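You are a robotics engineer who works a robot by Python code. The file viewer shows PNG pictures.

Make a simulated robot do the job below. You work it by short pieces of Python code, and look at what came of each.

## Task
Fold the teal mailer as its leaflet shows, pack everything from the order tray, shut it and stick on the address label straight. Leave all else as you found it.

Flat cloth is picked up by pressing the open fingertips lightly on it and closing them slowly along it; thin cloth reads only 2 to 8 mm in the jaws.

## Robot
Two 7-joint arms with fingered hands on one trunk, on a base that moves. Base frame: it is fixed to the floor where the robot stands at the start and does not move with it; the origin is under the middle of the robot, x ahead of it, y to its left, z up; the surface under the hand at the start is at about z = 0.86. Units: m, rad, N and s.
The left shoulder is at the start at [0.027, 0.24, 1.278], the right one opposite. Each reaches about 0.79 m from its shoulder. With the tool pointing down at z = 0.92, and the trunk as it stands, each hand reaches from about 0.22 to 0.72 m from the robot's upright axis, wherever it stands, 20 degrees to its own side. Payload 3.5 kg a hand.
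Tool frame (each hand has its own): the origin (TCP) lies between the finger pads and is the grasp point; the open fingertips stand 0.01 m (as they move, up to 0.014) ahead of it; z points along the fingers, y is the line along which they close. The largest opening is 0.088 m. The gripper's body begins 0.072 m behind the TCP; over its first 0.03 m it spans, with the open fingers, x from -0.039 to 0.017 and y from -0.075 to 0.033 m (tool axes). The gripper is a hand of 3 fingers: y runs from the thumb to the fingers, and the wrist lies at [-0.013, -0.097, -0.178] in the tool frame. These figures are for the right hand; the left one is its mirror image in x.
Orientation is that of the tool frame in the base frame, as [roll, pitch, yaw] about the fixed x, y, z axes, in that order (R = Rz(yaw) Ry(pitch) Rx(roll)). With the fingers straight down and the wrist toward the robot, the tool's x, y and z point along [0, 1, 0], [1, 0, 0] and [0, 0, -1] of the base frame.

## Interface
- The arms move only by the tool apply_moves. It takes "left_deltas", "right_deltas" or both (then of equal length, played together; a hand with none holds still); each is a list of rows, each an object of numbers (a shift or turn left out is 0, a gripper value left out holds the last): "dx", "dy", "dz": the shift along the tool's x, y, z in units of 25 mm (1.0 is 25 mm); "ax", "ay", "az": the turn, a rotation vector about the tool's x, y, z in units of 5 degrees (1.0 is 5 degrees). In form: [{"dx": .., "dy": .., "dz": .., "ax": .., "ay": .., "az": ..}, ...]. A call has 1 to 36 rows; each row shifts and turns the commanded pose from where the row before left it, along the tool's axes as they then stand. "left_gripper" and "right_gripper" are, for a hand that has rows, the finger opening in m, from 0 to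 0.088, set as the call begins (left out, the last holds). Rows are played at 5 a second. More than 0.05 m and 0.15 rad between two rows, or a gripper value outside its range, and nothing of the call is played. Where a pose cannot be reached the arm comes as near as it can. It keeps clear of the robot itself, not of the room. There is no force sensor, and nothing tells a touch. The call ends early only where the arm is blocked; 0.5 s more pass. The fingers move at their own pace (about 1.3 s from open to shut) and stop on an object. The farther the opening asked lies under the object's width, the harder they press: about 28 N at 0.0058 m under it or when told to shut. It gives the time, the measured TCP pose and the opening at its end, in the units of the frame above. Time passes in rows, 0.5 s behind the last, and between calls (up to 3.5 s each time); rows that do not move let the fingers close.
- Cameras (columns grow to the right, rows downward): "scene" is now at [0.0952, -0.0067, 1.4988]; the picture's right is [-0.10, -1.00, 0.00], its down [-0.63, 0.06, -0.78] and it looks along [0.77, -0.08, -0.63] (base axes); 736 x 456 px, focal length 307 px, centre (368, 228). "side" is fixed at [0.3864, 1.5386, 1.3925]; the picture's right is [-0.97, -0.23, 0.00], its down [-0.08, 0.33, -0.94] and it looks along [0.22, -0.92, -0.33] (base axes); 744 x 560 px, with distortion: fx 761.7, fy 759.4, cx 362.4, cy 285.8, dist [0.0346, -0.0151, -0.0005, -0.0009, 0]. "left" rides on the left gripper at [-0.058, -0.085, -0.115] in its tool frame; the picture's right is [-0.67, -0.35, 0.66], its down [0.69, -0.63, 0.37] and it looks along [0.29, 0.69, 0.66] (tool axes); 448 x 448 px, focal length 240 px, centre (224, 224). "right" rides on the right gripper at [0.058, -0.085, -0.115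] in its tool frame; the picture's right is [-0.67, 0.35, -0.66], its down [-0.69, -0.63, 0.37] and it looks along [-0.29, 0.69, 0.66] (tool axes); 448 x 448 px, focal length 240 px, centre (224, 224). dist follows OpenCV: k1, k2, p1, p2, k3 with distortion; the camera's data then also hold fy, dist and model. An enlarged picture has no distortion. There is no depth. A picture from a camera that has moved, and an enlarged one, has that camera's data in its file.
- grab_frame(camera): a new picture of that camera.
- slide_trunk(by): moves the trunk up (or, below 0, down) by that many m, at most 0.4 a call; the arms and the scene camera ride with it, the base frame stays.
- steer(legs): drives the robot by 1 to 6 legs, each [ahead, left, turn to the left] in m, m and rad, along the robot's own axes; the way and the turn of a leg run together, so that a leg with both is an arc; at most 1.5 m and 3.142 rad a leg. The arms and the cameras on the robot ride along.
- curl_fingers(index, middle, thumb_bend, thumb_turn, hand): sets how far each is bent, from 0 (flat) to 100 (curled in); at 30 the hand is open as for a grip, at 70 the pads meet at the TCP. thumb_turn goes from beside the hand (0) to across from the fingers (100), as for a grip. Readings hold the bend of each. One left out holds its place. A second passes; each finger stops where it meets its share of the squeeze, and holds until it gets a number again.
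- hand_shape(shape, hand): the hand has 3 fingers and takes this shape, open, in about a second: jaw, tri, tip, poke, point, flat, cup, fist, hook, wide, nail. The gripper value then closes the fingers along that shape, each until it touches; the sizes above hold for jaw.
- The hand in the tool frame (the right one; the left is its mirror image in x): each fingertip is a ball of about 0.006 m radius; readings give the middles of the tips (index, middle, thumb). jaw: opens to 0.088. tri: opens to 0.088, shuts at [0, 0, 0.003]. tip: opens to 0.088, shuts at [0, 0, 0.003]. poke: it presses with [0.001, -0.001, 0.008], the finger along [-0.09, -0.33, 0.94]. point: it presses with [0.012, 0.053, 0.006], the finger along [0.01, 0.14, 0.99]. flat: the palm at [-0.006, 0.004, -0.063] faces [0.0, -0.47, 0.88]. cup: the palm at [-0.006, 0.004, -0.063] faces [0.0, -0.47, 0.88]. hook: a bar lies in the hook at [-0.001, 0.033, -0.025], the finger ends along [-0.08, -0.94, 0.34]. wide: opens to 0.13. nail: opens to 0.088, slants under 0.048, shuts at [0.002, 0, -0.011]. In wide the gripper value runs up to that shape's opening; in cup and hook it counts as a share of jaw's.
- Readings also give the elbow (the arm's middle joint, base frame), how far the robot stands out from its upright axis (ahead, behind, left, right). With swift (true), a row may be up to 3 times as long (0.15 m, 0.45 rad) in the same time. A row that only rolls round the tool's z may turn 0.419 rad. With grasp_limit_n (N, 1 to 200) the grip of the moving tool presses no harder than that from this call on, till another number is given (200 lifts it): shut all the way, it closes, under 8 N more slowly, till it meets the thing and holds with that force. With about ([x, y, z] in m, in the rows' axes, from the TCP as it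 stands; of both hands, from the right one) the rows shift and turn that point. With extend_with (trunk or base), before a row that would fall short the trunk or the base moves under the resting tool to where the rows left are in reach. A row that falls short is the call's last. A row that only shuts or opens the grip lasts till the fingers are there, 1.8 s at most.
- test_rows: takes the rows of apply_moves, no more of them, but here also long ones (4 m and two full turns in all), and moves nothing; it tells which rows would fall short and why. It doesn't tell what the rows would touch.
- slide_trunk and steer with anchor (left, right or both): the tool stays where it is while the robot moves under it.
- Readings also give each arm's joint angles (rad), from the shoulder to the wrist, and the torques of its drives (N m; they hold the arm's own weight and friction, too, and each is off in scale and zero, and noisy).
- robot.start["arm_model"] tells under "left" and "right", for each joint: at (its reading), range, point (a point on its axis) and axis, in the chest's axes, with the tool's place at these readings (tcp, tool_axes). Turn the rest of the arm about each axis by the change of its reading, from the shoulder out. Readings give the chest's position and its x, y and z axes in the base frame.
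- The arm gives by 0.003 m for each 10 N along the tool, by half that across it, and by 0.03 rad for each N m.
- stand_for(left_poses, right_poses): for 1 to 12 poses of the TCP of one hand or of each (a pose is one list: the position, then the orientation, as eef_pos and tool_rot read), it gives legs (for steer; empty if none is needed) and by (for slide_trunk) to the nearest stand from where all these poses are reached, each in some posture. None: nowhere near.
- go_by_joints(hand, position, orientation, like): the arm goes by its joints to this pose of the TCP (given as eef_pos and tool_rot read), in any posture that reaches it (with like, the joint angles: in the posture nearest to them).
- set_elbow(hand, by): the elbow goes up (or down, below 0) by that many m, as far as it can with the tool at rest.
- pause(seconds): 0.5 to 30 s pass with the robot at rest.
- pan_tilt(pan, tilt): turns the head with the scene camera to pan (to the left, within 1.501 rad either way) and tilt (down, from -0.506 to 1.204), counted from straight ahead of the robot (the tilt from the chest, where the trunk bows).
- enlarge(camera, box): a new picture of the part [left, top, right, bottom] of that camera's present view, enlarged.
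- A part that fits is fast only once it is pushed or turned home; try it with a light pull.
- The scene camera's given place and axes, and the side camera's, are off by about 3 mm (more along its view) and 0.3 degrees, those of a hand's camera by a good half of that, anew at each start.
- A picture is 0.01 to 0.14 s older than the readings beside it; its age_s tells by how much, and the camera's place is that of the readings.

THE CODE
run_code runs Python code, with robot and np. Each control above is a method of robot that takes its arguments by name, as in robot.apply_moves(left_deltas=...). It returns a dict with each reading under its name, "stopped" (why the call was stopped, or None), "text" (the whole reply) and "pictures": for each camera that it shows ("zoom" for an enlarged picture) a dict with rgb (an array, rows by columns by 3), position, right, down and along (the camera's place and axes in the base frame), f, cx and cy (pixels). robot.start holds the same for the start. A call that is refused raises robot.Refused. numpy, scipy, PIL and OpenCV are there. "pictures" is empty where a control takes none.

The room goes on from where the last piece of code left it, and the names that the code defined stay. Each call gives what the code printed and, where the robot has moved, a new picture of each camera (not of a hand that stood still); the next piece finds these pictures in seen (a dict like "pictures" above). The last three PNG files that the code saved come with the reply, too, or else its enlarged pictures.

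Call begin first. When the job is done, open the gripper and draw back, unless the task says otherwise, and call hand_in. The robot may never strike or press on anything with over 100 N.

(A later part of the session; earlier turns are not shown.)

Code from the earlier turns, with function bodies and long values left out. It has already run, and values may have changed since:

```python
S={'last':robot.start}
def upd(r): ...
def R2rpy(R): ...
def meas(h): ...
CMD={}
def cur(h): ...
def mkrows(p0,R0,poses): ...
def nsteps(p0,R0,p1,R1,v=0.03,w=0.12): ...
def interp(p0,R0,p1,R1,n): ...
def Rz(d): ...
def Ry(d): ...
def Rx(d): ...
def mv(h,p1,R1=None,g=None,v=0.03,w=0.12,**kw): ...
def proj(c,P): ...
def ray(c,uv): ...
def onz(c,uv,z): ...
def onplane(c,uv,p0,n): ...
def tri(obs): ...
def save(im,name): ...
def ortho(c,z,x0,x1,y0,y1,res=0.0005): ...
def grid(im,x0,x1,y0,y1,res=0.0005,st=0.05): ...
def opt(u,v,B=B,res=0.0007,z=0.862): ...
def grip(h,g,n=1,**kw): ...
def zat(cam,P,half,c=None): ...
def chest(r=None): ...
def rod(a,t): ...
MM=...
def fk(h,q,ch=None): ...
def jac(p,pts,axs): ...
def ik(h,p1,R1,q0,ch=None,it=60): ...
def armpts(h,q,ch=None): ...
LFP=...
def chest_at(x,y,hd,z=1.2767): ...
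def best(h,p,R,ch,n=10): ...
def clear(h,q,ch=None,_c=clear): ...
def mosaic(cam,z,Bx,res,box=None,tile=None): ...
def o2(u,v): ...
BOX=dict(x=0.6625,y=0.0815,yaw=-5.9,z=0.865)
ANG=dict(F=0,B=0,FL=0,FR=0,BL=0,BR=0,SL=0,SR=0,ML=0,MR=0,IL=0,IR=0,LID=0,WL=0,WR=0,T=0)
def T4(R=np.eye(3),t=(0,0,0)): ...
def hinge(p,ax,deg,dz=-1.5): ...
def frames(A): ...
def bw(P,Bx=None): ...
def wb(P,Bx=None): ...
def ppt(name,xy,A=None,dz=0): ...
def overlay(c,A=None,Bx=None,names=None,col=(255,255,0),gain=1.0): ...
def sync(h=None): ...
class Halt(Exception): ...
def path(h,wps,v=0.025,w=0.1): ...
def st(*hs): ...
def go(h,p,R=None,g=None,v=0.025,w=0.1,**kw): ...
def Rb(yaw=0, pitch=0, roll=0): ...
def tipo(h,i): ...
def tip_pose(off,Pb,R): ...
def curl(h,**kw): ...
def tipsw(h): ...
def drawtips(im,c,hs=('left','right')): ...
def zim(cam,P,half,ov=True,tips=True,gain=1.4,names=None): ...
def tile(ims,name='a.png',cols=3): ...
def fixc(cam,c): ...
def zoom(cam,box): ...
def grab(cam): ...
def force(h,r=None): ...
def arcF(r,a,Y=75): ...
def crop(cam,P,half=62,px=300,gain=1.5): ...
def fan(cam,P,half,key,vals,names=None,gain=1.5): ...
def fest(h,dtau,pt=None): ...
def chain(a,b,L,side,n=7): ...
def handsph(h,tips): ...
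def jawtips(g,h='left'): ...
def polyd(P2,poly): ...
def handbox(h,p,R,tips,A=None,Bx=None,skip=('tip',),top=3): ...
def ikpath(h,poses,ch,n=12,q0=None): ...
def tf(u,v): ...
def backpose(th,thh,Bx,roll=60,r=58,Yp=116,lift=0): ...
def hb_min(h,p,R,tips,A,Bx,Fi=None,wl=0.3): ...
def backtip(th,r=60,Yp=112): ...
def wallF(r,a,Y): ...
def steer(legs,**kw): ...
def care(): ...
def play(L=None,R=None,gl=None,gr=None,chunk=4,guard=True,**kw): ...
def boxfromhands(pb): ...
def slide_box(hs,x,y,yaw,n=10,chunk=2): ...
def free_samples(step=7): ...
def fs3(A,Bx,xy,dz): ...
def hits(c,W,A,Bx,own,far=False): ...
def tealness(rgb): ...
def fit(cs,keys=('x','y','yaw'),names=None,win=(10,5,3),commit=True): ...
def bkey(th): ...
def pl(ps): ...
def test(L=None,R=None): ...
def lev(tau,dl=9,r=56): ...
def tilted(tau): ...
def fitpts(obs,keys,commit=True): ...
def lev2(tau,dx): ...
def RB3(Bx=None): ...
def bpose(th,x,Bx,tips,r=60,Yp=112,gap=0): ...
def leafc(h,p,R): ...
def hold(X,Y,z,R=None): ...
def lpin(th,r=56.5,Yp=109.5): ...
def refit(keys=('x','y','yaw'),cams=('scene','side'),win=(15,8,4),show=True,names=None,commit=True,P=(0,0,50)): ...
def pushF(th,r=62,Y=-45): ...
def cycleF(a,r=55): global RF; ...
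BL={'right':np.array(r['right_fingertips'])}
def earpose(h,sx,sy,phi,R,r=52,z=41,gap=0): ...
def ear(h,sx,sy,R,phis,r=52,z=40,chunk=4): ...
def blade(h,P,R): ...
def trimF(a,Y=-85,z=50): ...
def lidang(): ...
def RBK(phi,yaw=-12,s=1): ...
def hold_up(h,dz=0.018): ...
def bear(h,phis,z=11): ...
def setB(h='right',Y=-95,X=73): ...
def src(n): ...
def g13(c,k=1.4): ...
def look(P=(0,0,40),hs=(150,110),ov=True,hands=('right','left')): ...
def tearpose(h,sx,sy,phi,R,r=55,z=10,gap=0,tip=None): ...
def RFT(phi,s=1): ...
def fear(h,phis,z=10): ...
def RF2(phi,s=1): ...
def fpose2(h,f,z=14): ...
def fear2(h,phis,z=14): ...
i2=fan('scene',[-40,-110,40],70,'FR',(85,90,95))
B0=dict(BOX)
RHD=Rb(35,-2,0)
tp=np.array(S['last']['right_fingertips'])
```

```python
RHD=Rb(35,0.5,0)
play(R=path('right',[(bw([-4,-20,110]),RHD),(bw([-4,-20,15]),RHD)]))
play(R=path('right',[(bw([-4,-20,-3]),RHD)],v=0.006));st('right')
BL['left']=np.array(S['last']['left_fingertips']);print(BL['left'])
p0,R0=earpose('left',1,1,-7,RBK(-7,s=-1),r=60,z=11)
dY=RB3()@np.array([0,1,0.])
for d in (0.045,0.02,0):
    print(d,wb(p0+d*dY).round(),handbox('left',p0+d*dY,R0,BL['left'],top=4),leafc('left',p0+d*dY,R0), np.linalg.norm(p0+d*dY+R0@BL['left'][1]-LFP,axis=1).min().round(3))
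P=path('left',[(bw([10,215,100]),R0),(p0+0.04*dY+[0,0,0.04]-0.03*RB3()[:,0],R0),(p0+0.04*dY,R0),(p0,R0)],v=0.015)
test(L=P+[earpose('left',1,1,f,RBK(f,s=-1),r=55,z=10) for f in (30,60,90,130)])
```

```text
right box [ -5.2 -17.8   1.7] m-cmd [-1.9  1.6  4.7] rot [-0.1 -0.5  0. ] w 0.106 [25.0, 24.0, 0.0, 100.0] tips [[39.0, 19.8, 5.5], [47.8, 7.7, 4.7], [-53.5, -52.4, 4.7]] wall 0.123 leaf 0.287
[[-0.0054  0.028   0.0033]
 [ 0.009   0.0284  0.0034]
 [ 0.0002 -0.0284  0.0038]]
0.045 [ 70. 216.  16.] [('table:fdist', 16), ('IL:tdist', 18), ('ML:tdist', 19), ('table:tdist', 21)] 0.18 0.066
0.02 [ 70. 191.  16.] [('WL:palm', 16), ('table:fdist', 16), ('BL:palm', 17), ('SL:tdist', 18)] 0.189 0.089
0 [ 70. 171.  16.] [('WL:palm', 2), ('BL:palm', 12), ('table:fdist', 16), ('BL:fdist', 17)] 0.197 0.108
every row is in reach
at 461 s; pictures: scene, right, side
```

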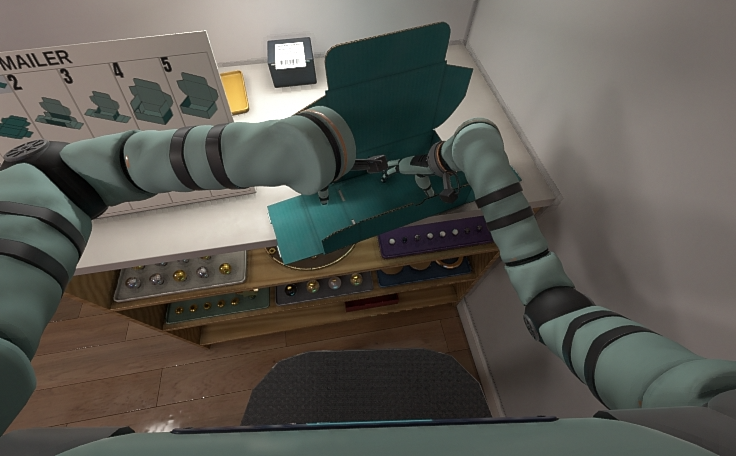

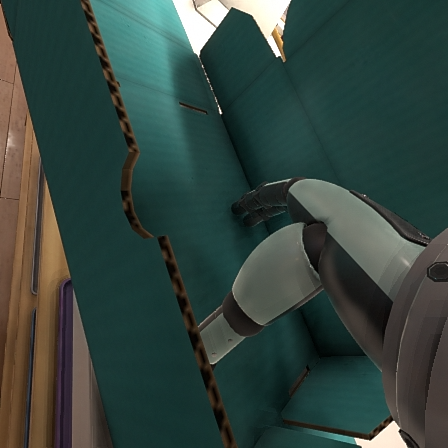

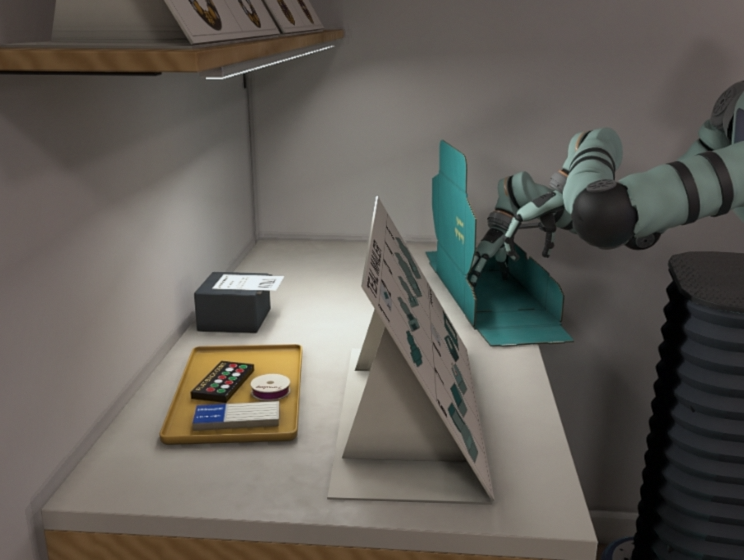

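```python
def RBK(phi,yaw=-12,s=1): return Rb(yaw*s,-3,s*np.interp(phi,[0,70],[5,15]))
p0,R0=earpose('left',1,1,-7,RBK(-7,s=-1),r=61,z=11)
P=path('left',[(bw([10,215,100]),R0),(p0+0.04*dY+[0,0,0.04]-0.03*RB3()[:,0],R0),(p0+0.04*dY,R0),(p0,R0)],v=0.015)
play(L=P);st('left')
bear('left',(0,8,16,24,30),z=10);ANG['BL']=30;st('left')
refit(('x','y','yaw','B'),show=False)
look((40,120,40),hs=(100,90))
```

```text
left box [ 70.1 174.   18.7] m-cmd [-0.3  1.8  2.7] rot [ 0.2 -0.2  0.1] w 0.0445 [50.0, 49.0, 50.0, 100.0] tips [[98.5, 174.3, 14.5], [95.8, 188.4, 13.2], [42.2, 167.9, 16.3]] wall 0.421 leaf 0.094
left box [ 33.1 166.7  18.4] m-cmd [ 0.4 -0.2  3.3] rot [ 0.2 -0.1  0.1] w 0.0448 [50.0, 49.0, 50.0, 100.0] tips [[61.8, 166.6, 14.6], [58.9, 180.7, 12.2], [5.3, 160.3, 16.0]] wall 0.416 leaf 0.112
fit {'x': 0.4809, 'y': 0.0536, 'yaw': 20.7, 'B': 91.0} med res mm 0.66 {'base': 2, 'F': 14, 'LID': 4, 'T': 10, 'BL': 1, 'FL': 28, 'SL': 21, 'IL': 64, 'WL': 36, 'BR': 4, 'FR': 1, 'SR': 13, 'IR': 14, 'WR': 51}
at 469 s; pictures: scene, left, side, a.png
```

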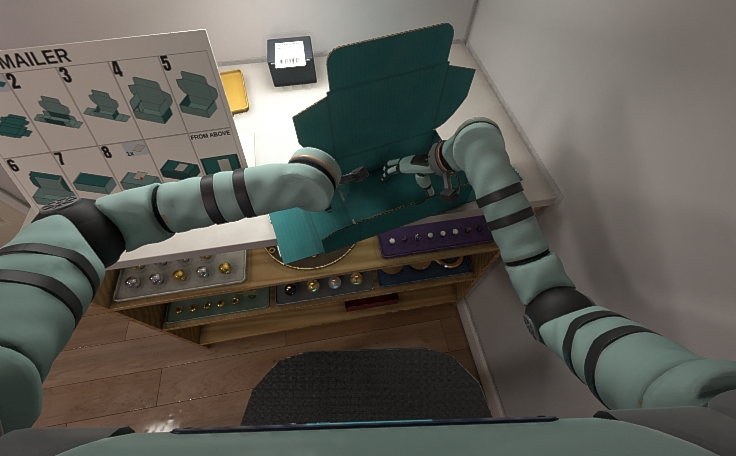

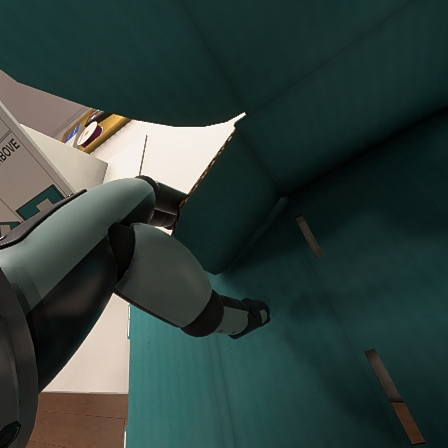

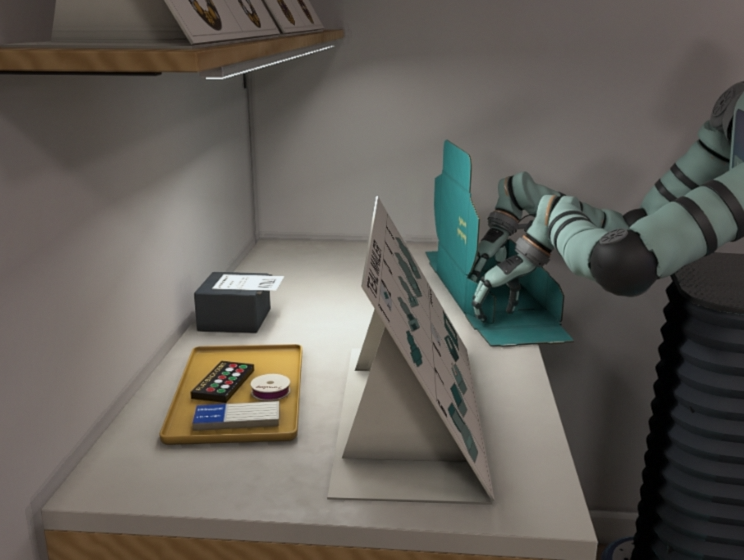

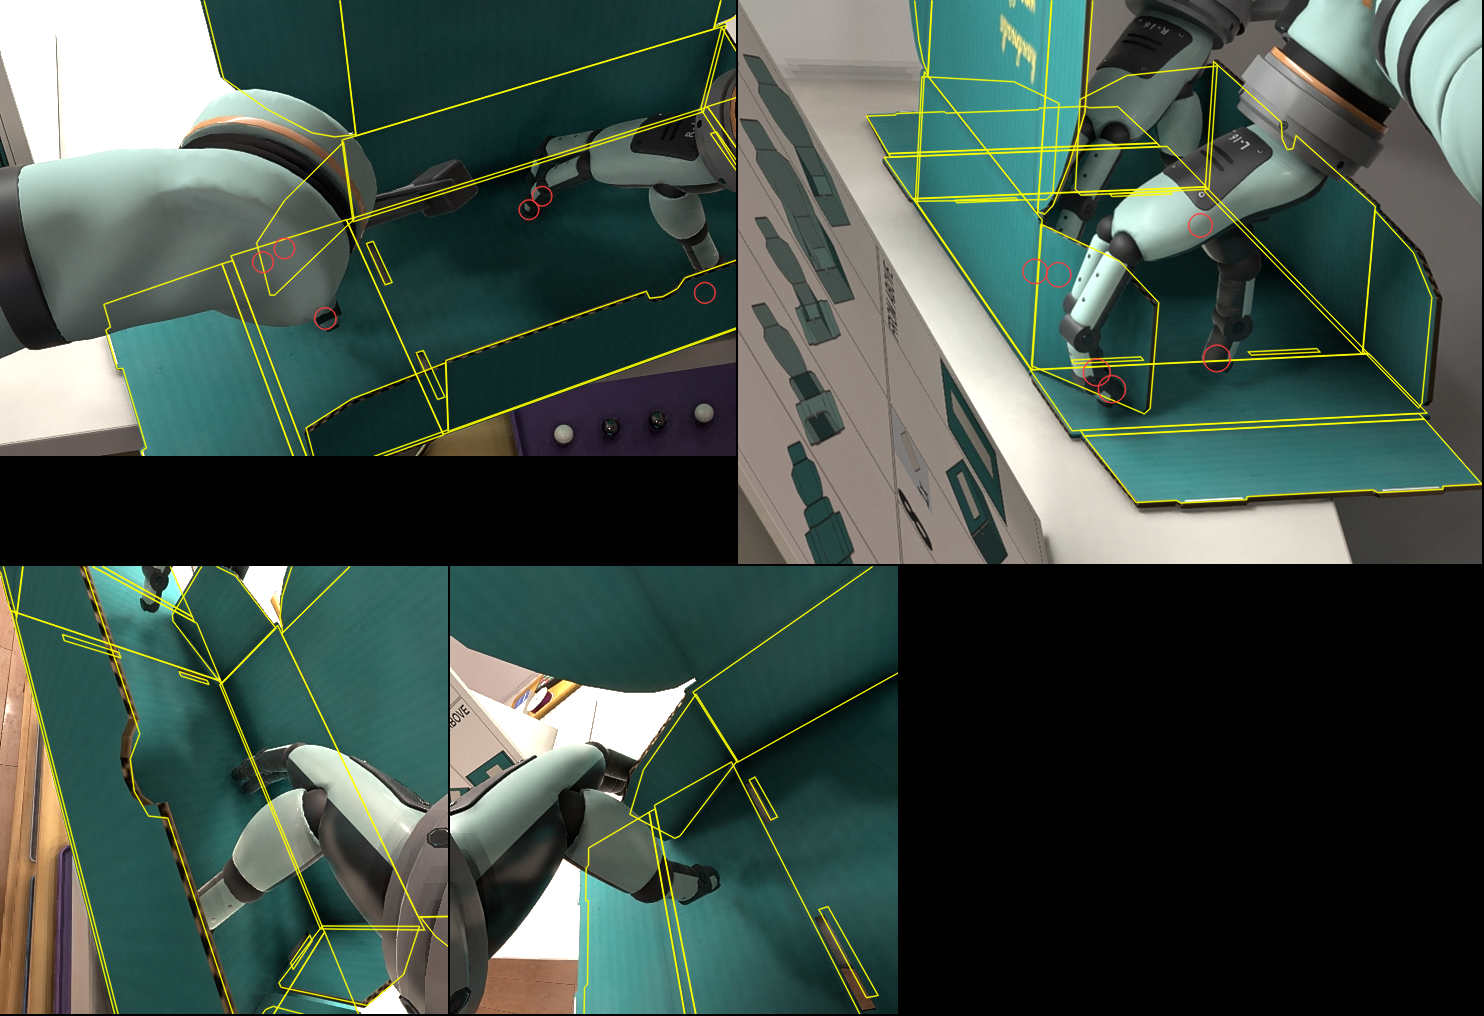

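```python
bear('left',(40,50,60,70,80,90,98,105),z=10);ANG['BL']=105;st('left')
bear('left',(113,120,127,131),z=10);ANG['BL']=131;st('left')
i1=fan('scene',[50,100,40],70,'BL',(125,132,139));i3=fan('side',[50,100,40],60,'BL',(125,132,139))
bear('left',(115,95,80,70),z=12);ANG['BL']=90
refit(('x','y','yaw','F','B'),show=False)
c=grab('left');i2=overlay(c,gain=1.6,names=['BL','B','base']);c=grab('right');i4=overlay(c,gain=1.6,names=['BL','B','base'])
tile([i1,i3,i2,i4],cols=2)
```

```text
left box [ -4.4 114.3  18.3] m-cmd [-2.1 -0.2  3.1] rot [-0.   0.3  0.3] w 0.045 [50.0, 49.0, 50.0, 100.0] tips [[24.4, 114.3, 14.3], [21.3, 127.9, 11.1], [-32.2, 107.5, 16.2]] wall 0.367 leaf 0.173
left box [ 1.2 89.1 17.1] m-cmd [-2.3 -0.7  1.9] rot [-0.   0.3  0.3] w 0.045 [50.0, 49.0, 50.0, 100.0] tips [[29.7, 89.4, 13.9], [27.0, 102.7, 9.9], [-26.5, 82.3, 15.0]] wall 0.343 leaf 0.193
fit {'x': 0.4811, 'y': 0.0537, 'yaw': 20.7, 'F': 89.2, 'B': 89.3} med res mm 0.54 {'base': 2, 'F': 17, 'B': 1, 'LID': 4, 'T': 10, 'FL': 28, 'SL': 21, 'IL': 59, 'WL': 47, 'BR': 4, 'FR': 1, 'SR': 13, 'IR': 14, 'WR': 51}
at 474 s; pictures: scene, left, side, a.png
```

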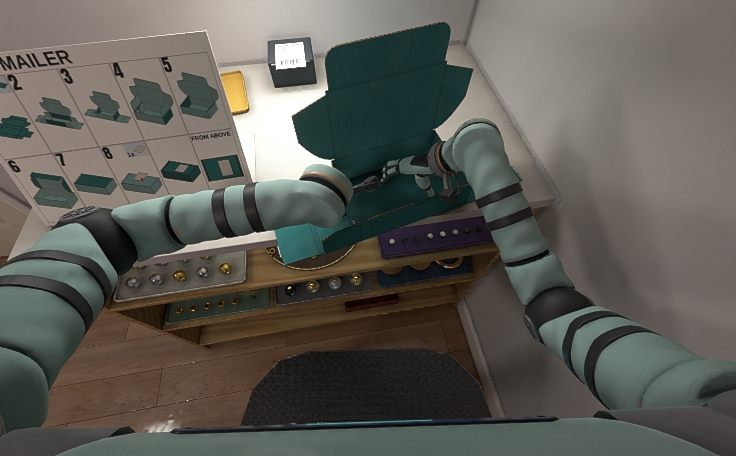

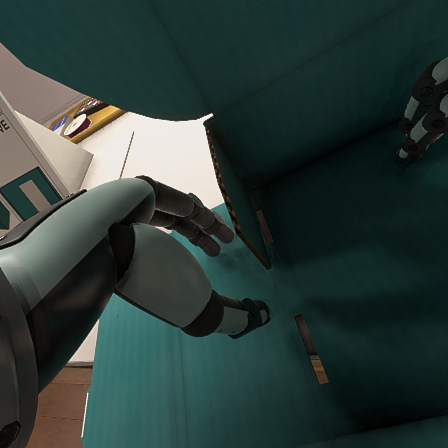

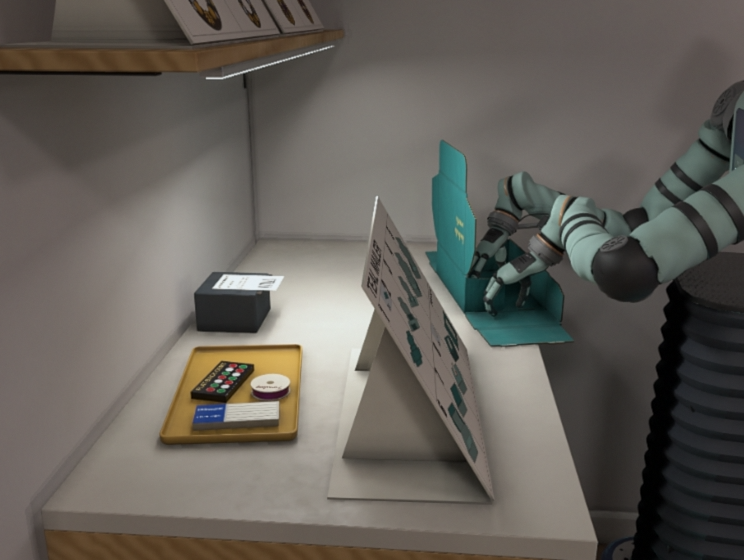

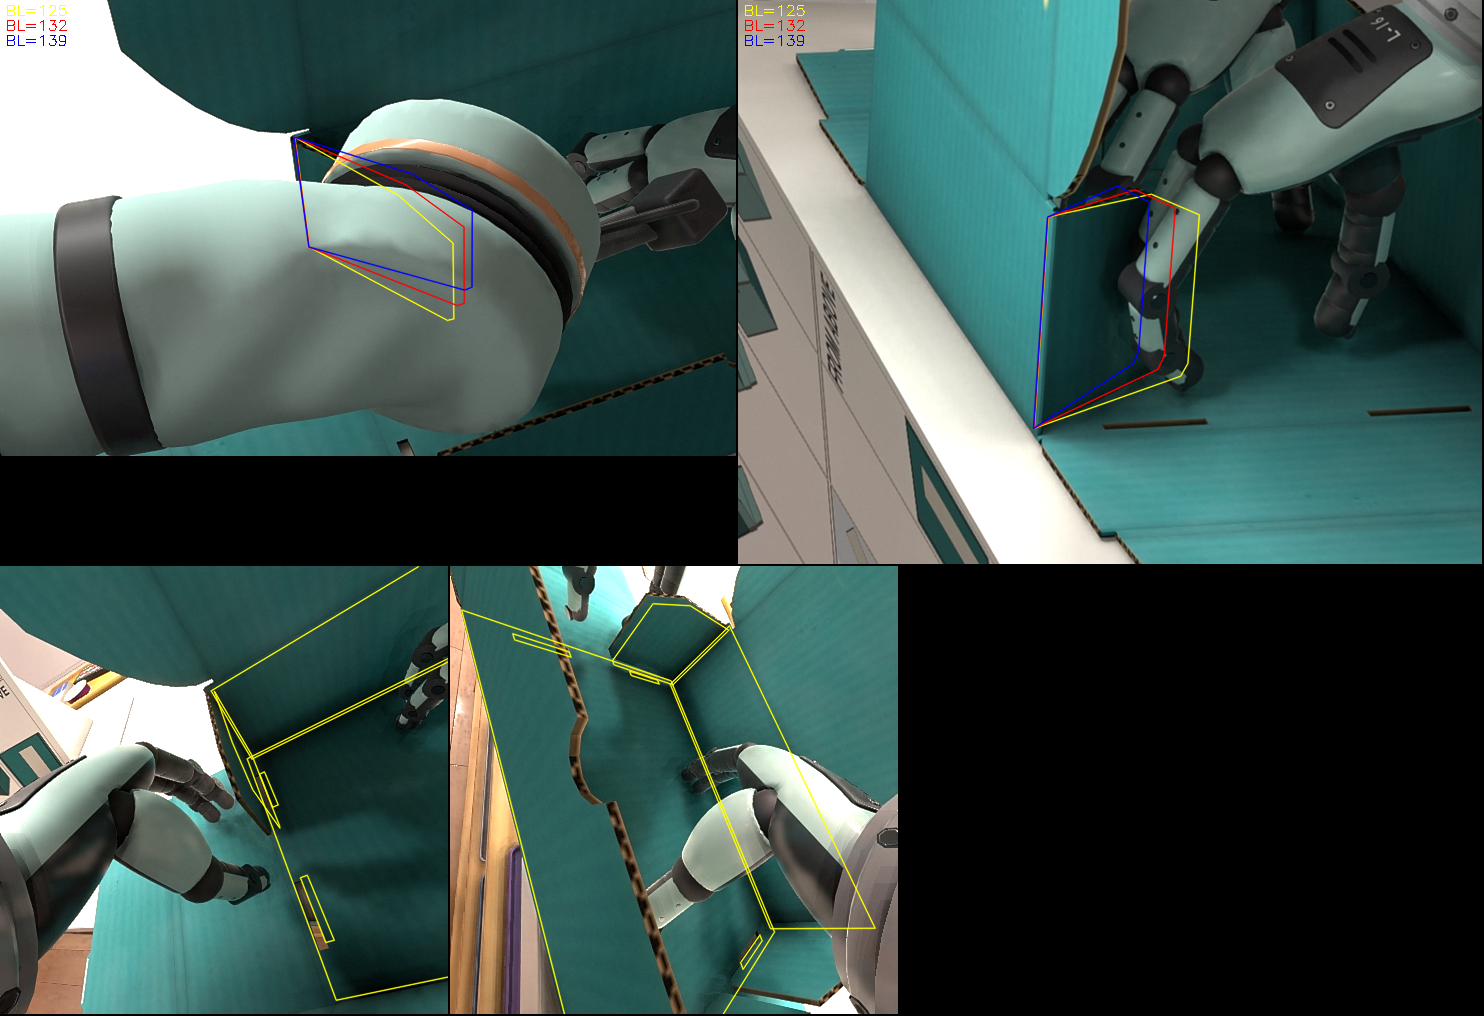

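```python
bear('left',(85,100,112,122,128,133),z=10)
bear('left',(115,95,80,70),z=12);ANG['BL']=89
c=zat('left',bw([30,115,30]),90);i2=overlay(c,A=dict(ANG,BL=90),gain=1.8,names=['BL','base'])
save(i2,'a.png')
play(L=path('left',[(bw([0,160,35]),None),(bw([0,165,95]),None)]))
p0,R0=tearpose('left',-1,1,-8,RFT(-8,-1),r=58)
P=path('left',[(p0+[0,0,0.082],R0),(p0,R0)])
test(L=P+[tearpose('left',-1,1,f,RFT(f,-1)) for f in (0,15,30,45,60,75,90,100)]+[fpose2('left',f) for f in (50,90,130)]);print(len(P))
```

```text
left hand would fall short: row 4, 5 (row 4: the arm would meet the robot's body; short by 0.019 m and 0.087 rad; another posture of the arm reaches the last pose; with extend_with the robot looks for a place from which the rows are in reach)
8
at 479 s; pictures: scene, left, side, a.png
```

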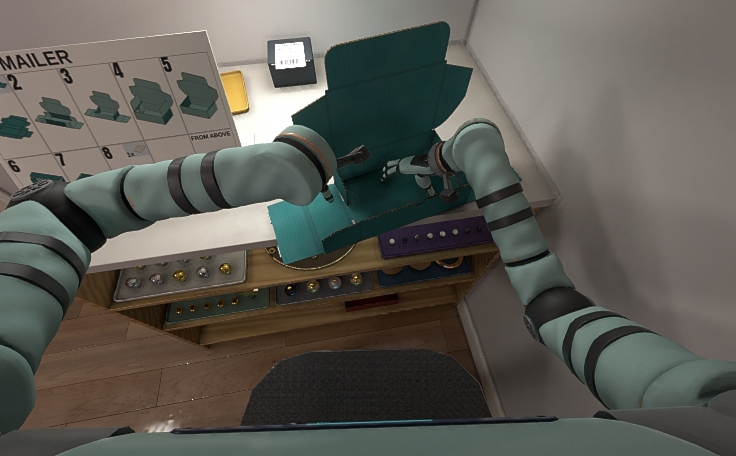

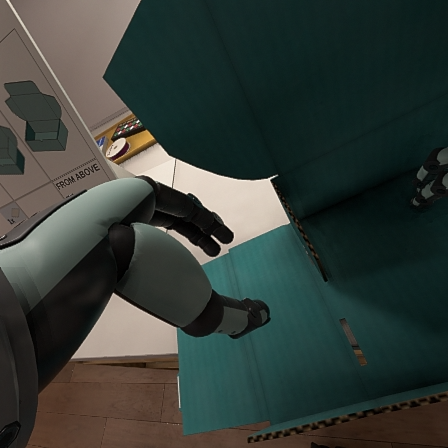

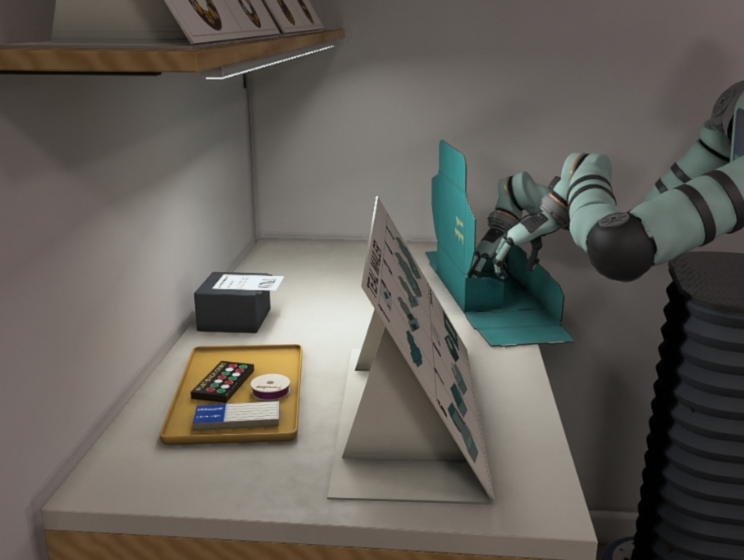

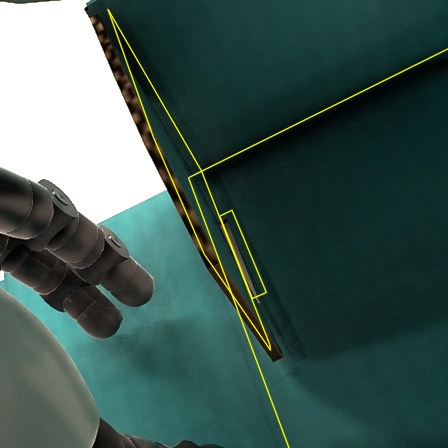

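```python
ANG['BL']=91
cr=CMD['right']
steer([[-0.08,0,0]],anchor='both');st()
refit(('x','y','yaw','F','B'),show=False)
play(R=path('right',[(bw([-4,-20,-3]),Rb(35,0.5,0))],v=0.006));st('right')
p0,R0=tearpose('left',-1,1,-8,RFT(-8,-1),r=58)
P=path('left',[(p0+[0,0,0.082],R0),(p0,R0)])
test(L=P+[tearpose('left',-1,1,f,RFT(f,-1)) for f in (0,15,30,45,60,75,90,100)]+[fpose2('left',f) for f in (50,90,130)]);print(len(P))
```

```text
robot [-0.1074, 0.1326, -0.003]
left box [ -1.9 165.3  95.9] m-cmd [0. 0. 0.] rot [0. 0. 0.] w 0.0451 [49.0, 49.0, 50.0, 100.0] tips [[28.0, 166.0, 92.5], [24.0, 178.8, 88.9], [-29.6, 158.5, 93.6]] wall 0.417 leaf 0.155
right box [ -5.1 -18.1   2.1] m-cmd [0. 0. 0.] rot [0. 0. 0.] w 0.1055 [25.0, 24.0, 0.0, 100.0] tips [[39.1, 19.6, 6.2], [48.4, 7.5, 4.8], [-53.3, -50.7, 4.3]] wall 0.144 leaf 0.288
fit {'x': 0.4809, 'y': 0.0537, 'yaw': 20.7, 'F': 89.9, 'B': 89.1} med res mm 0.67 {'base': 3, 'F': 23, 'LID': 4, 'T': 10, 'FL': 28, 'SL': 29, 'IL': 77, 'WL': 23, 'BR': 3, 'SR': 14, 'IR': 13, 'WR': 52}
right box [ -5.  -19.    3.2] m-cmd [-1.3  0.6  6.2] rot [ 0.6 -0.5 -0. ] w 0.1049 [25.0, 24.0, 1.0, 100.0] tips [[39.2, 18.6, 7.6], [48.3, 8.0, 6.1], [-54.8, -51.7, 4.6]] wall 0.145 leaf 0.288
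every row is in reach
8
at 482 s; pictures: scene, side, 1002_zoom.png, 1004_zoom.png
```

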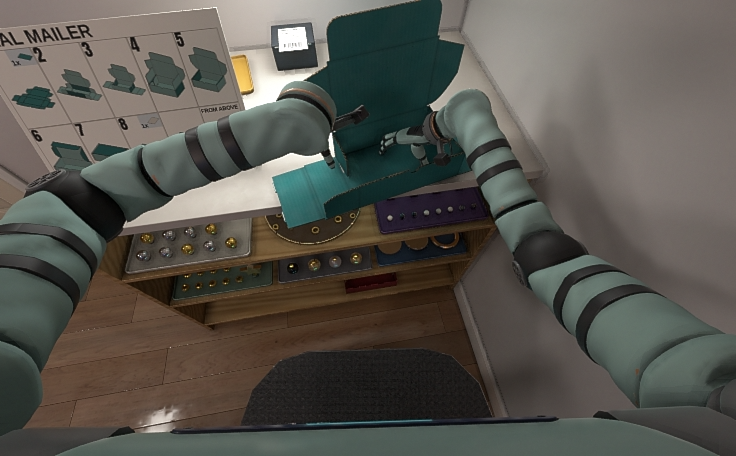

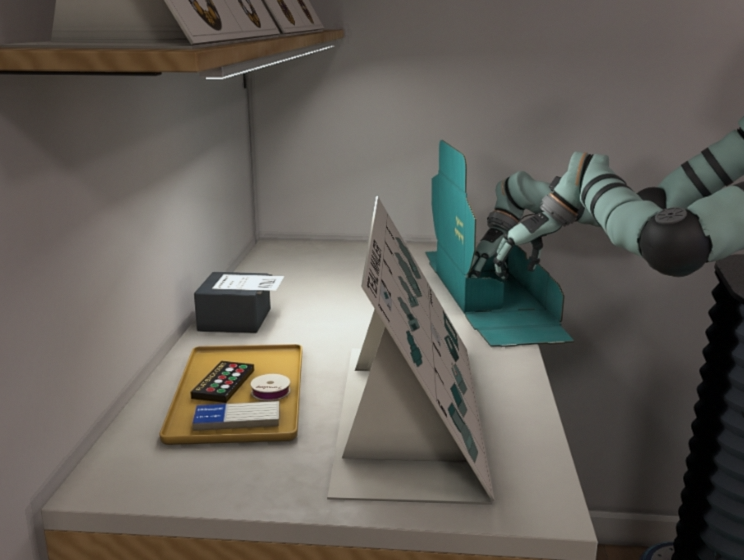

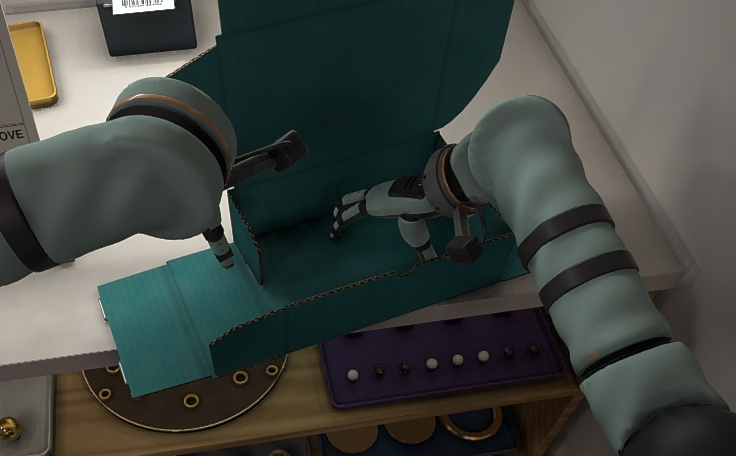

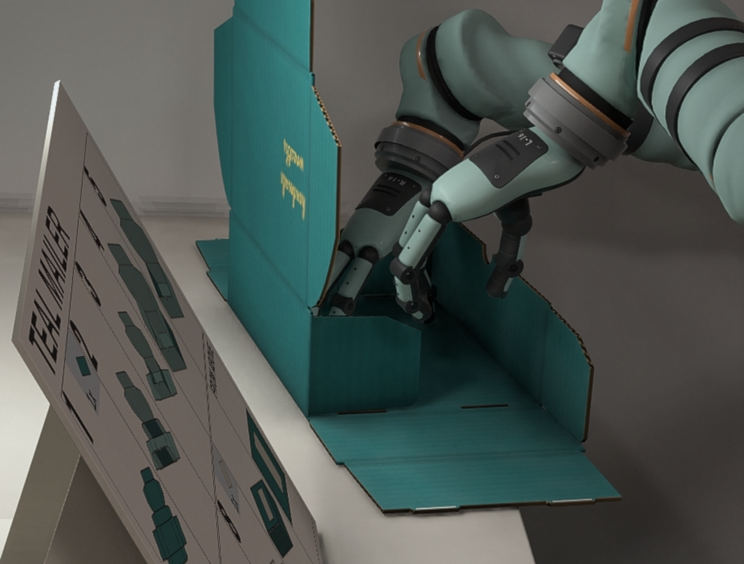

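```python
play(R=path('right',[(bw([-4,-20,-3]),Rb(35,-1,0))],v=0.006));st('right')
play(L=path('left',[(p0+[0,0,0.082],R0)]));play(L=path('left',[(p0,R0)],v=0.015));st('left')
fear('left',(0,8,16,24,30));ANG['FL']=30;st('left')
refit(('x','y','yaw','F'),show=False)
i1=zim('side',bw([-40,120,40]),80)
fear('left',(38,46,54,62,68));ANG['FL']=68;st('left')
refit(('x','y','yaw','F'),show=False)
tile([i1,zim('side',bw([-40,120,40]),80),overlay(grab('left'),gain=1.5),overlay(grab('right'),gain=1.5)],cols=2)
```

```text
right box [ -4.6 -18.4   2.7] m-cmd [-1.1  1.3  5.7] rot [ 1.  -0.9  0.1] w 0.1068 [25.0, 25.0, 0.0, 100.0] tips [[39.7, 19.3, 6.2], [48.0, 9.0, 5.0], [-53.3, -52.1, 6.3]] wall 0.146 leaf 0.288
["left hand out of reach, approached as far as the arm can: row 4 (row 4: the arm would meet the robot's body; short by 0.008 m and 0.0 rad)"] rows 0 of 6
Traceback (most recent call last):
  File "code105", line 2, in <module>
    play(L=path('left',[(p0+[0,0,0.082],R0)]));play(L=path('left',[(p0,R0)],v=0.015));st('left')
                                               ~~~~^^^^^^^^^^^^^^^^^^^^^^^^^^^^^^^^^^
  File "code41", line 27, in play
    raise Halt('stopped/short')
Halt: stopped/short
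at 486 s; pictures: scene, left, side
```

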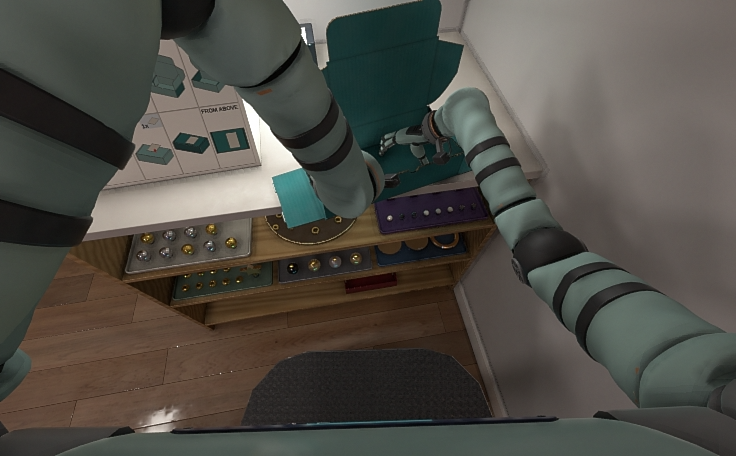

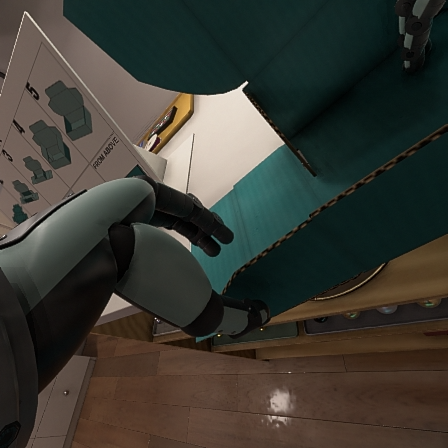

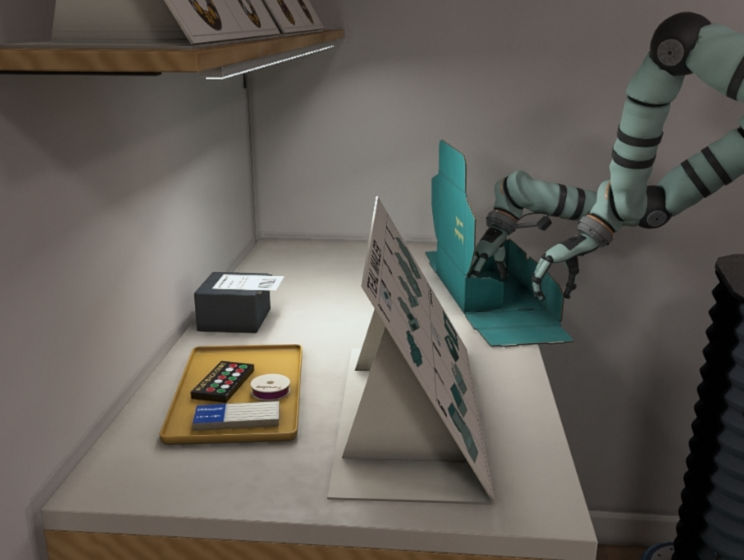

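```python
st('left');print(np.round(S['last']['left_joint angles'],2),S['last']['left_elbow']);print(MM['left']['rng'].round(2).T)
for k in range(3):
    r=upd(robot.set_elbow(hand='left',by=-0.1));print(np.round(S['last']['left_joint angles'],2),S['last']['left_elbow'],clear('left',S['last']['left_joint angles']))
st('left')
```

```text
left box [-68.5 182.   52. ] m-cmd [0. 0. 0.] rot [0. 0. 0.] w 0.045 [50.0, 49.0, 50.0, 100.0] tips [[-39.8, 182.8, 52.1], [-42.4, 196.8, 51.6], [-95.8, 176.4, 45.3]] wall 0.383 leaf 0.19
[ 2.22  0.13 -2.44  1.83  1.62 -1.04  3.02] [0.1995, 0.2517, 1.3485]
[[-1.15 -0.4  -2.57  0.03 -2.86 -2.86 -3.  ]
 [ 2.97  2.57  2.57  2.51  2.86  2.86  3.  ]]
[ 2.22  0.13 -2.44  1.83  1.62 -1.04  3.02] [0.1995, 0.2517, 1.3485] {'wall': 0.383, 'leaf': 0.19, 'shelf': 0.511, 'back': 0.61, 'tab': 0.103}
[ 2.22  0.13 -2.44  1.83  1.62 -1.04  3.02] [0.1995, 0.2517, 1.3485] {'wall': 0.383, 'leaf': 0.19, 'shelf': 0.511, 'back': 0.61, 'tab': 0.102}
[ 2.22  0.13 -2.44  1.83  1.62 -1.04  3.02] [0.1995, 0.2517, 1.3485] {'wall': 0.383, 'leaf': 0.19, 'shelf': 0.511, 'back': 0.61, 'tab': 0.102}
left box [-68.4 181.8  52. ] m-cmd [ 0.2 -0.2  0. ] rot [-0.  -0.  -0.2] w 0.045 [50.0, 49.0, 50.0, 100.0] tips [[-39.7, 182.5, 52.1], [-42.3, 196.5, 51.6], [-95.7, 176.2, 45.3]] wall 0.383 leaf 0.19
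at 488 s; pictures: scene, side
```

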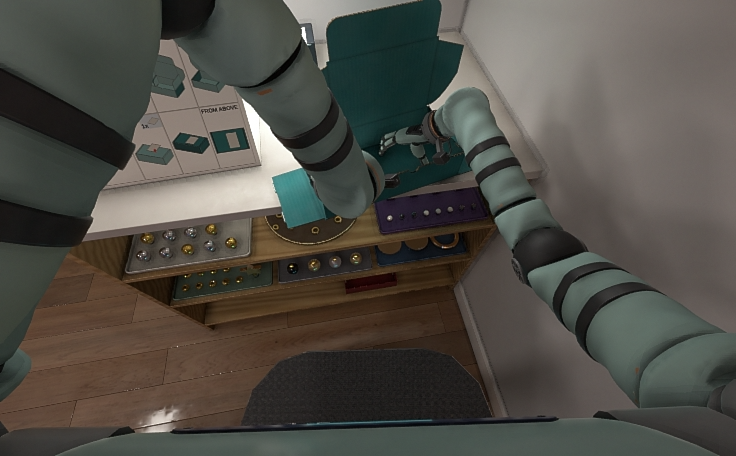

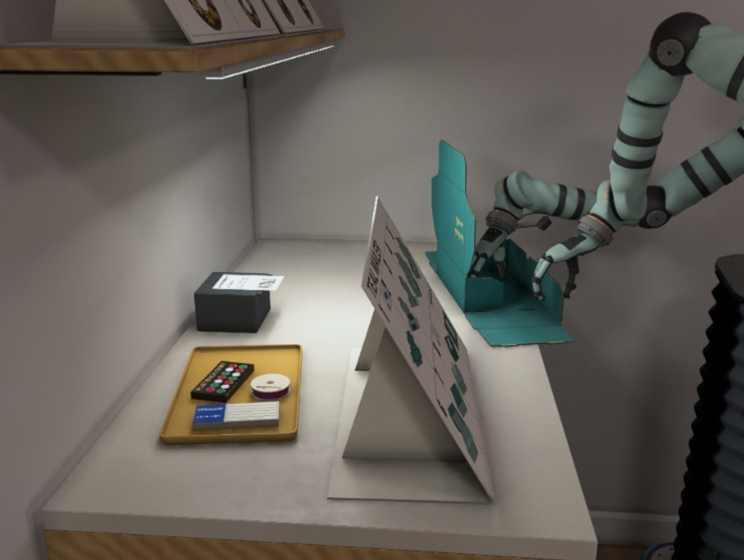

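```python
P=path('left',[(CMD['left'][0]+[0,0,0.055],None)],v=0.015)
test(L=P)
try: play(L=P)
except Halt as e: print(e)
st('left');print(np.round(S['last']['left_joint angles'],2),S['last']['left_elbow'])
P=path('left',[(CMD['left'][0]+[0,0.05,0.0],Rb(-25,0,0))])
test(L=P)
```

```text
every row is in reach
left box [-68.2 182.3 108.9] m-cmd [0.2 0.4 1.9] rot [-0.  -0.  -0.2] w 0.045 [50.0, 49.0, 50.0, 100.0] tips [[-39.5, 183.1, 109.0], [-42.1, 197.0, 108.5], [-95.5, 176.8, 102.2]] wall 0.384 leaf 0.212
[ 2.28  0.3  -2.32  1.91  1.7  -1.18  2.92] [0.1967, 0.2899, 1.3897]
every row is in reach
at 489 s; pictures: scene, left, side
```

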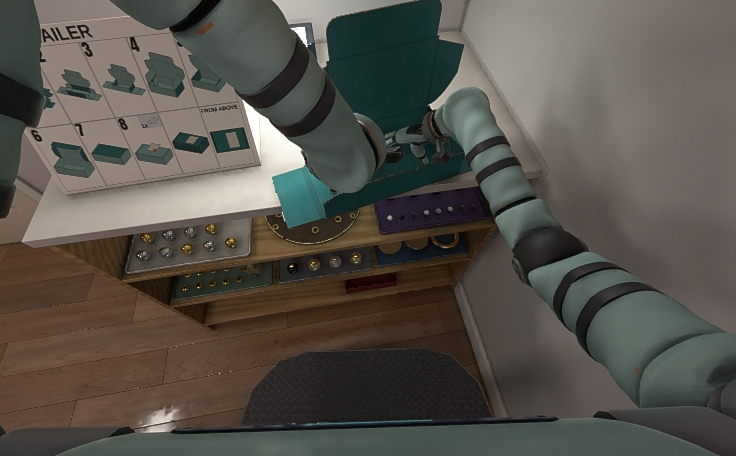

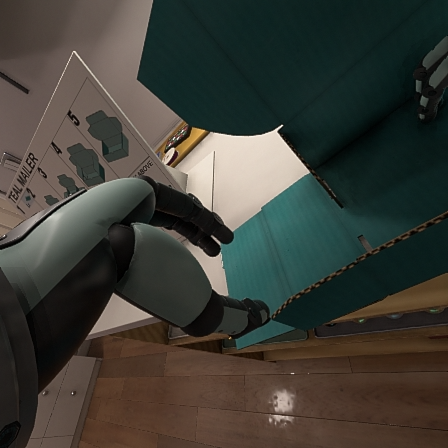

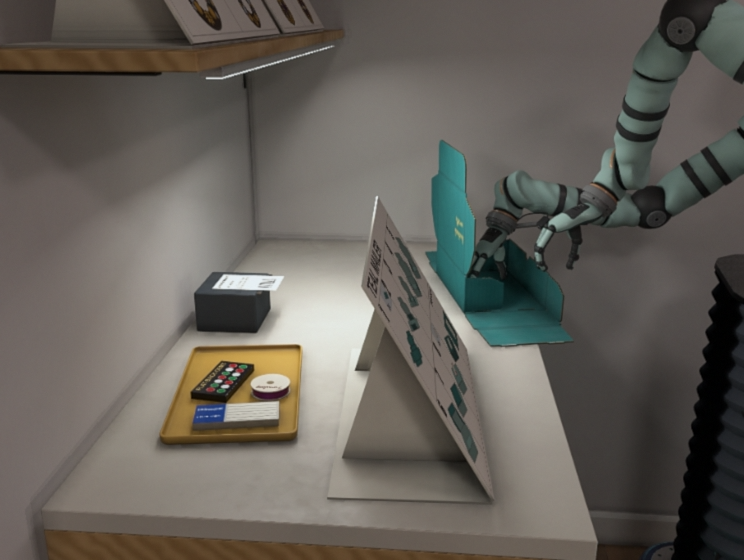

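```python
def q_(h): return np.round(S['last'][h+'_joint angles'],2),S['last'][h+'_elbow']
play(L=P);print(q_('left'))
for k in range(5):
    r=upd(robot.set_elbow(hand='left',by=-0.08));print(q_('left'),clear('left',S['last']['left_joint angles']))
    if S['last']['left_elbow'][2]<1.06: break
print(r['text'][:400])
st('left')
```

```text
(array([ 2.03,  0.86, -2.17,  2.12,  1.07, -1.  ,  2.27]), [0.2042, 0.469, 1.3538])
(array([ 1.67,  0.99, -1.74,  2.14,  1.19, -1.32,  2.08]), [0.1979, 0.5254, 1.2729]) {'wall': 0.489, 'leaf': 0.187, 'shelf': 0.474, 'back': 0.598, 'tab': 0.156}
(array([ 1.31,  0.98, -1.32,  2.13,  1.24, -1.6 ,  1.95]), [0.1905, 0.5473, 1.1897]) {'wall': 0.489, 'leaf': 0.186, 'shelf': 0.475, 'back': 0.598, 'tab': 0.154}
(array([ 1.03,  0.86, -0.98,  2.13,  1.25, -1.85,  1.84]), [0.1737, 0.5439, 1.1156]) {'wall': 0.489, 'leaf': 0.186, 'shelf': 0.474, 'back': 0.597, 'tab': 0.154}
(array([ 0.78,  0.64, -0.66,  2.11,  1.22, -2.11,  1.7 ]), [0.1491, 0.5089, 1.0383]) {'wall': 0.489, 'leaf': 0.186, 'shelf': 0.475, 'back': 0.597, 'tab': 0.154}
time: 496.5
left_eef_pos: [0.3524, 0.2521, 0.9715]
left_tool_rot: [-3.136, 0.004, 1.493]
left_width: 0.045
left_shape: jaw
left_bend: [50.0, 49.0, 50.0, 100.0]
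left_fingertips: [[-0.0052, 0.0281, 0.0029], [0.009, 0.0284, 0.0034], [0.0002, -0.0284, 0.0038]]
left_joint angles: [0.78, 0.644, -0.665, 2.112, 1.218, -2.11, 1.705]
left_joint torques: [11.07, 3.2, 4.65, 1.77, -0.31, -0.02, 0.12]
left_elbo
left box [-50.  231.1 108. ] m-cmd [0.  2.4 1. ] rot [-0.2  0.3 -0.2] w 0.045 [50.0, 49.0, 50.0, 100.0] tips [[-26.8, 214.4, 105.0], [-20.5, 227.1, 104.4], [-75.7, 243.3, 104.4]] wall 0.489 leaf 0.186
at 497 s; pictures: scene, left, side
```

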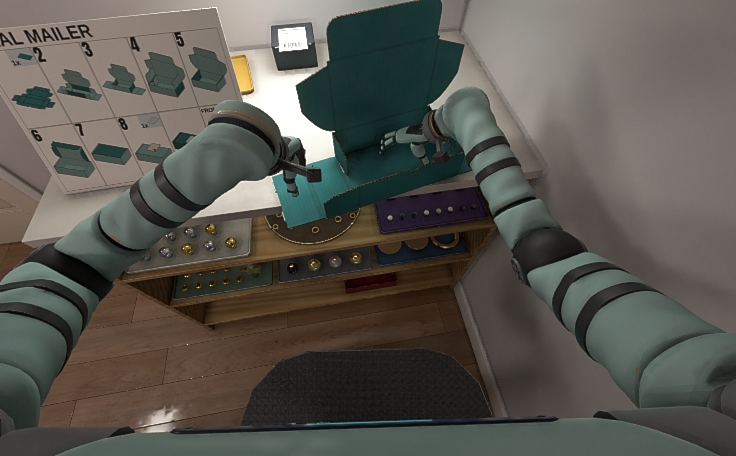

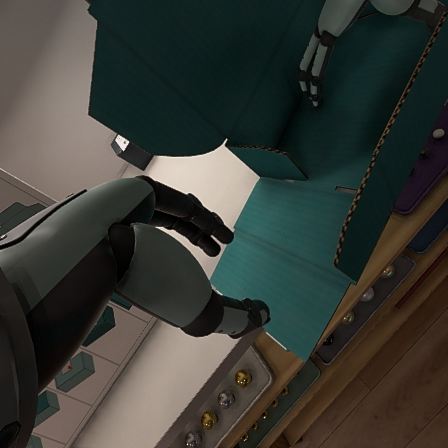

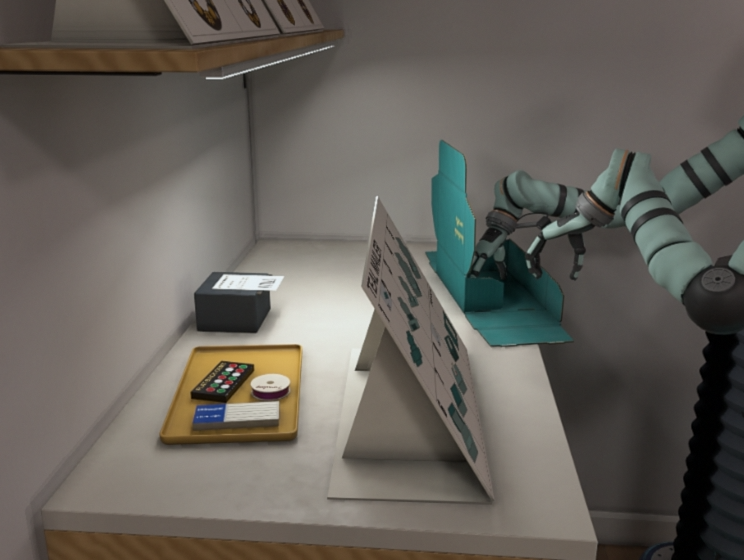

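```python
steer([[-0.01,-0.05,0.1]],anchor='both');st()
play(R=path('right',[(bw([-4,-20,-3]),Rb(35,-1,0))],v=0.006));st('right')
refit(('x','y','yaw','F','B'),show=False)
def RFT(phi,s=1): return Rb(s*np.interp(phi,[0,50,95],[0,-6,-20]),np.interp(phi,[0,60],[6,2]),s*np.interp(phi,[0,80],[3,18]))
p0,R0=tearpose('left',-1,1,-8,RFT(-8,-1),r=58)
P=path('left',[(p0+0.045*dY+[0,0,0.02],Rb(-10,6,0)),(p0+0.04*dY,R0),(p0,R0)],v=0.02)
PP=P+[tearpose('left',-1,1,f,RFT(f,-1)) for f in (0,15,30,45,60,75,90,100)]+[fpose2('left',f) for f in (50,90,130)]
test(L=PP)
q=S['last']['left_joint angles']
for p,R in PP[::2]:
    q,e=ik('left',p,R,q);print(q.round(2))
```

```text
robot [-0.1188, 0.0863, 0.094]
left box [-50.3 227.7 108.5] m-cmd [0. 0. 0.] rot [0. 0. 0.] w 0.045 [50.0, 49.0, 50.0, 100.0] tips [[-27.0, 211.2, 105.5], [-20.8, 224.0, 105.0], [-76.0, 239.9, 104.8]] wall 0.486 leaf 0.187
right box [ -4.3 -19.3   3.3] m-cmd [0. 0. 0.] rot [0. 0. 0.] w 0.1063 [25.0, 24.0, 0.0, 100.0] tips [[40.2, 18.2, 6.8], [49.3, 7.7, 6.4], [-52.5, -53.3, 5.2]] wall 0.116 leaf 0.29
right box [ -2.7 -18.4   3.1] m-cmd [0.6 2.  6.1] rot [ 1.5 -1.  -0. ] w 0.1052 [25.0, 25.0, 0.0, 100.0] tips [[41.6, 19.2, 7.0], [49.2, 6.1, 6.1], [-50.9, -52.6, 4.6]] wall 0.117 leaf 0.288
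fit {'x': 0.4813, 'y': 0.054, 'yaw': 20.7, 'F': 89.7, 'B': 89.1} med res mm 0.71 {'base': 3, 'F': 21, 'B': 1, 'LID': 4, 'T': 9, 'FL': 28, 'SL': 30, 'IL': 68, 'WL': 47, 'BR': 1, 'FR': 2, 'SR': 15, 'IR': 13, 'WR': 55}
every row is in reach
[ 0.76  0.63 -0.68  2.03  1.08 -1.95  1.55]
[ 0.68  0.57 -0.75  2.02  0.87 -1.95  1.68]
[ 0.63  0.5  -0.79  1.97  0.72 -1.97  1.83]
[ 0.64  0.41 -0.81  1.88  0.66 -2.01  1.92]
[ 0.69  0.36 -0.82  1.8   0.65 -1.99  1.92]
[ 0.72  0.38 -0.78  1.72  0.66 -1.85  1.92]
[ 0.75  0.35 -0.74  1.61  0.64 -1.75  1.97]
[ 0.78  0.24 -0.72  1.5   0.55 -1.79  2.13]
[ 0.65  0.34 -0.77  1.84  0.73 -1.94  1.93]
[ 0.78  0.23 -0.8   1.6   0.65 -1.73  1.92]
at 499 s; pictures: scene, side, 1030_zoom.png, 1032_zoom.png
```

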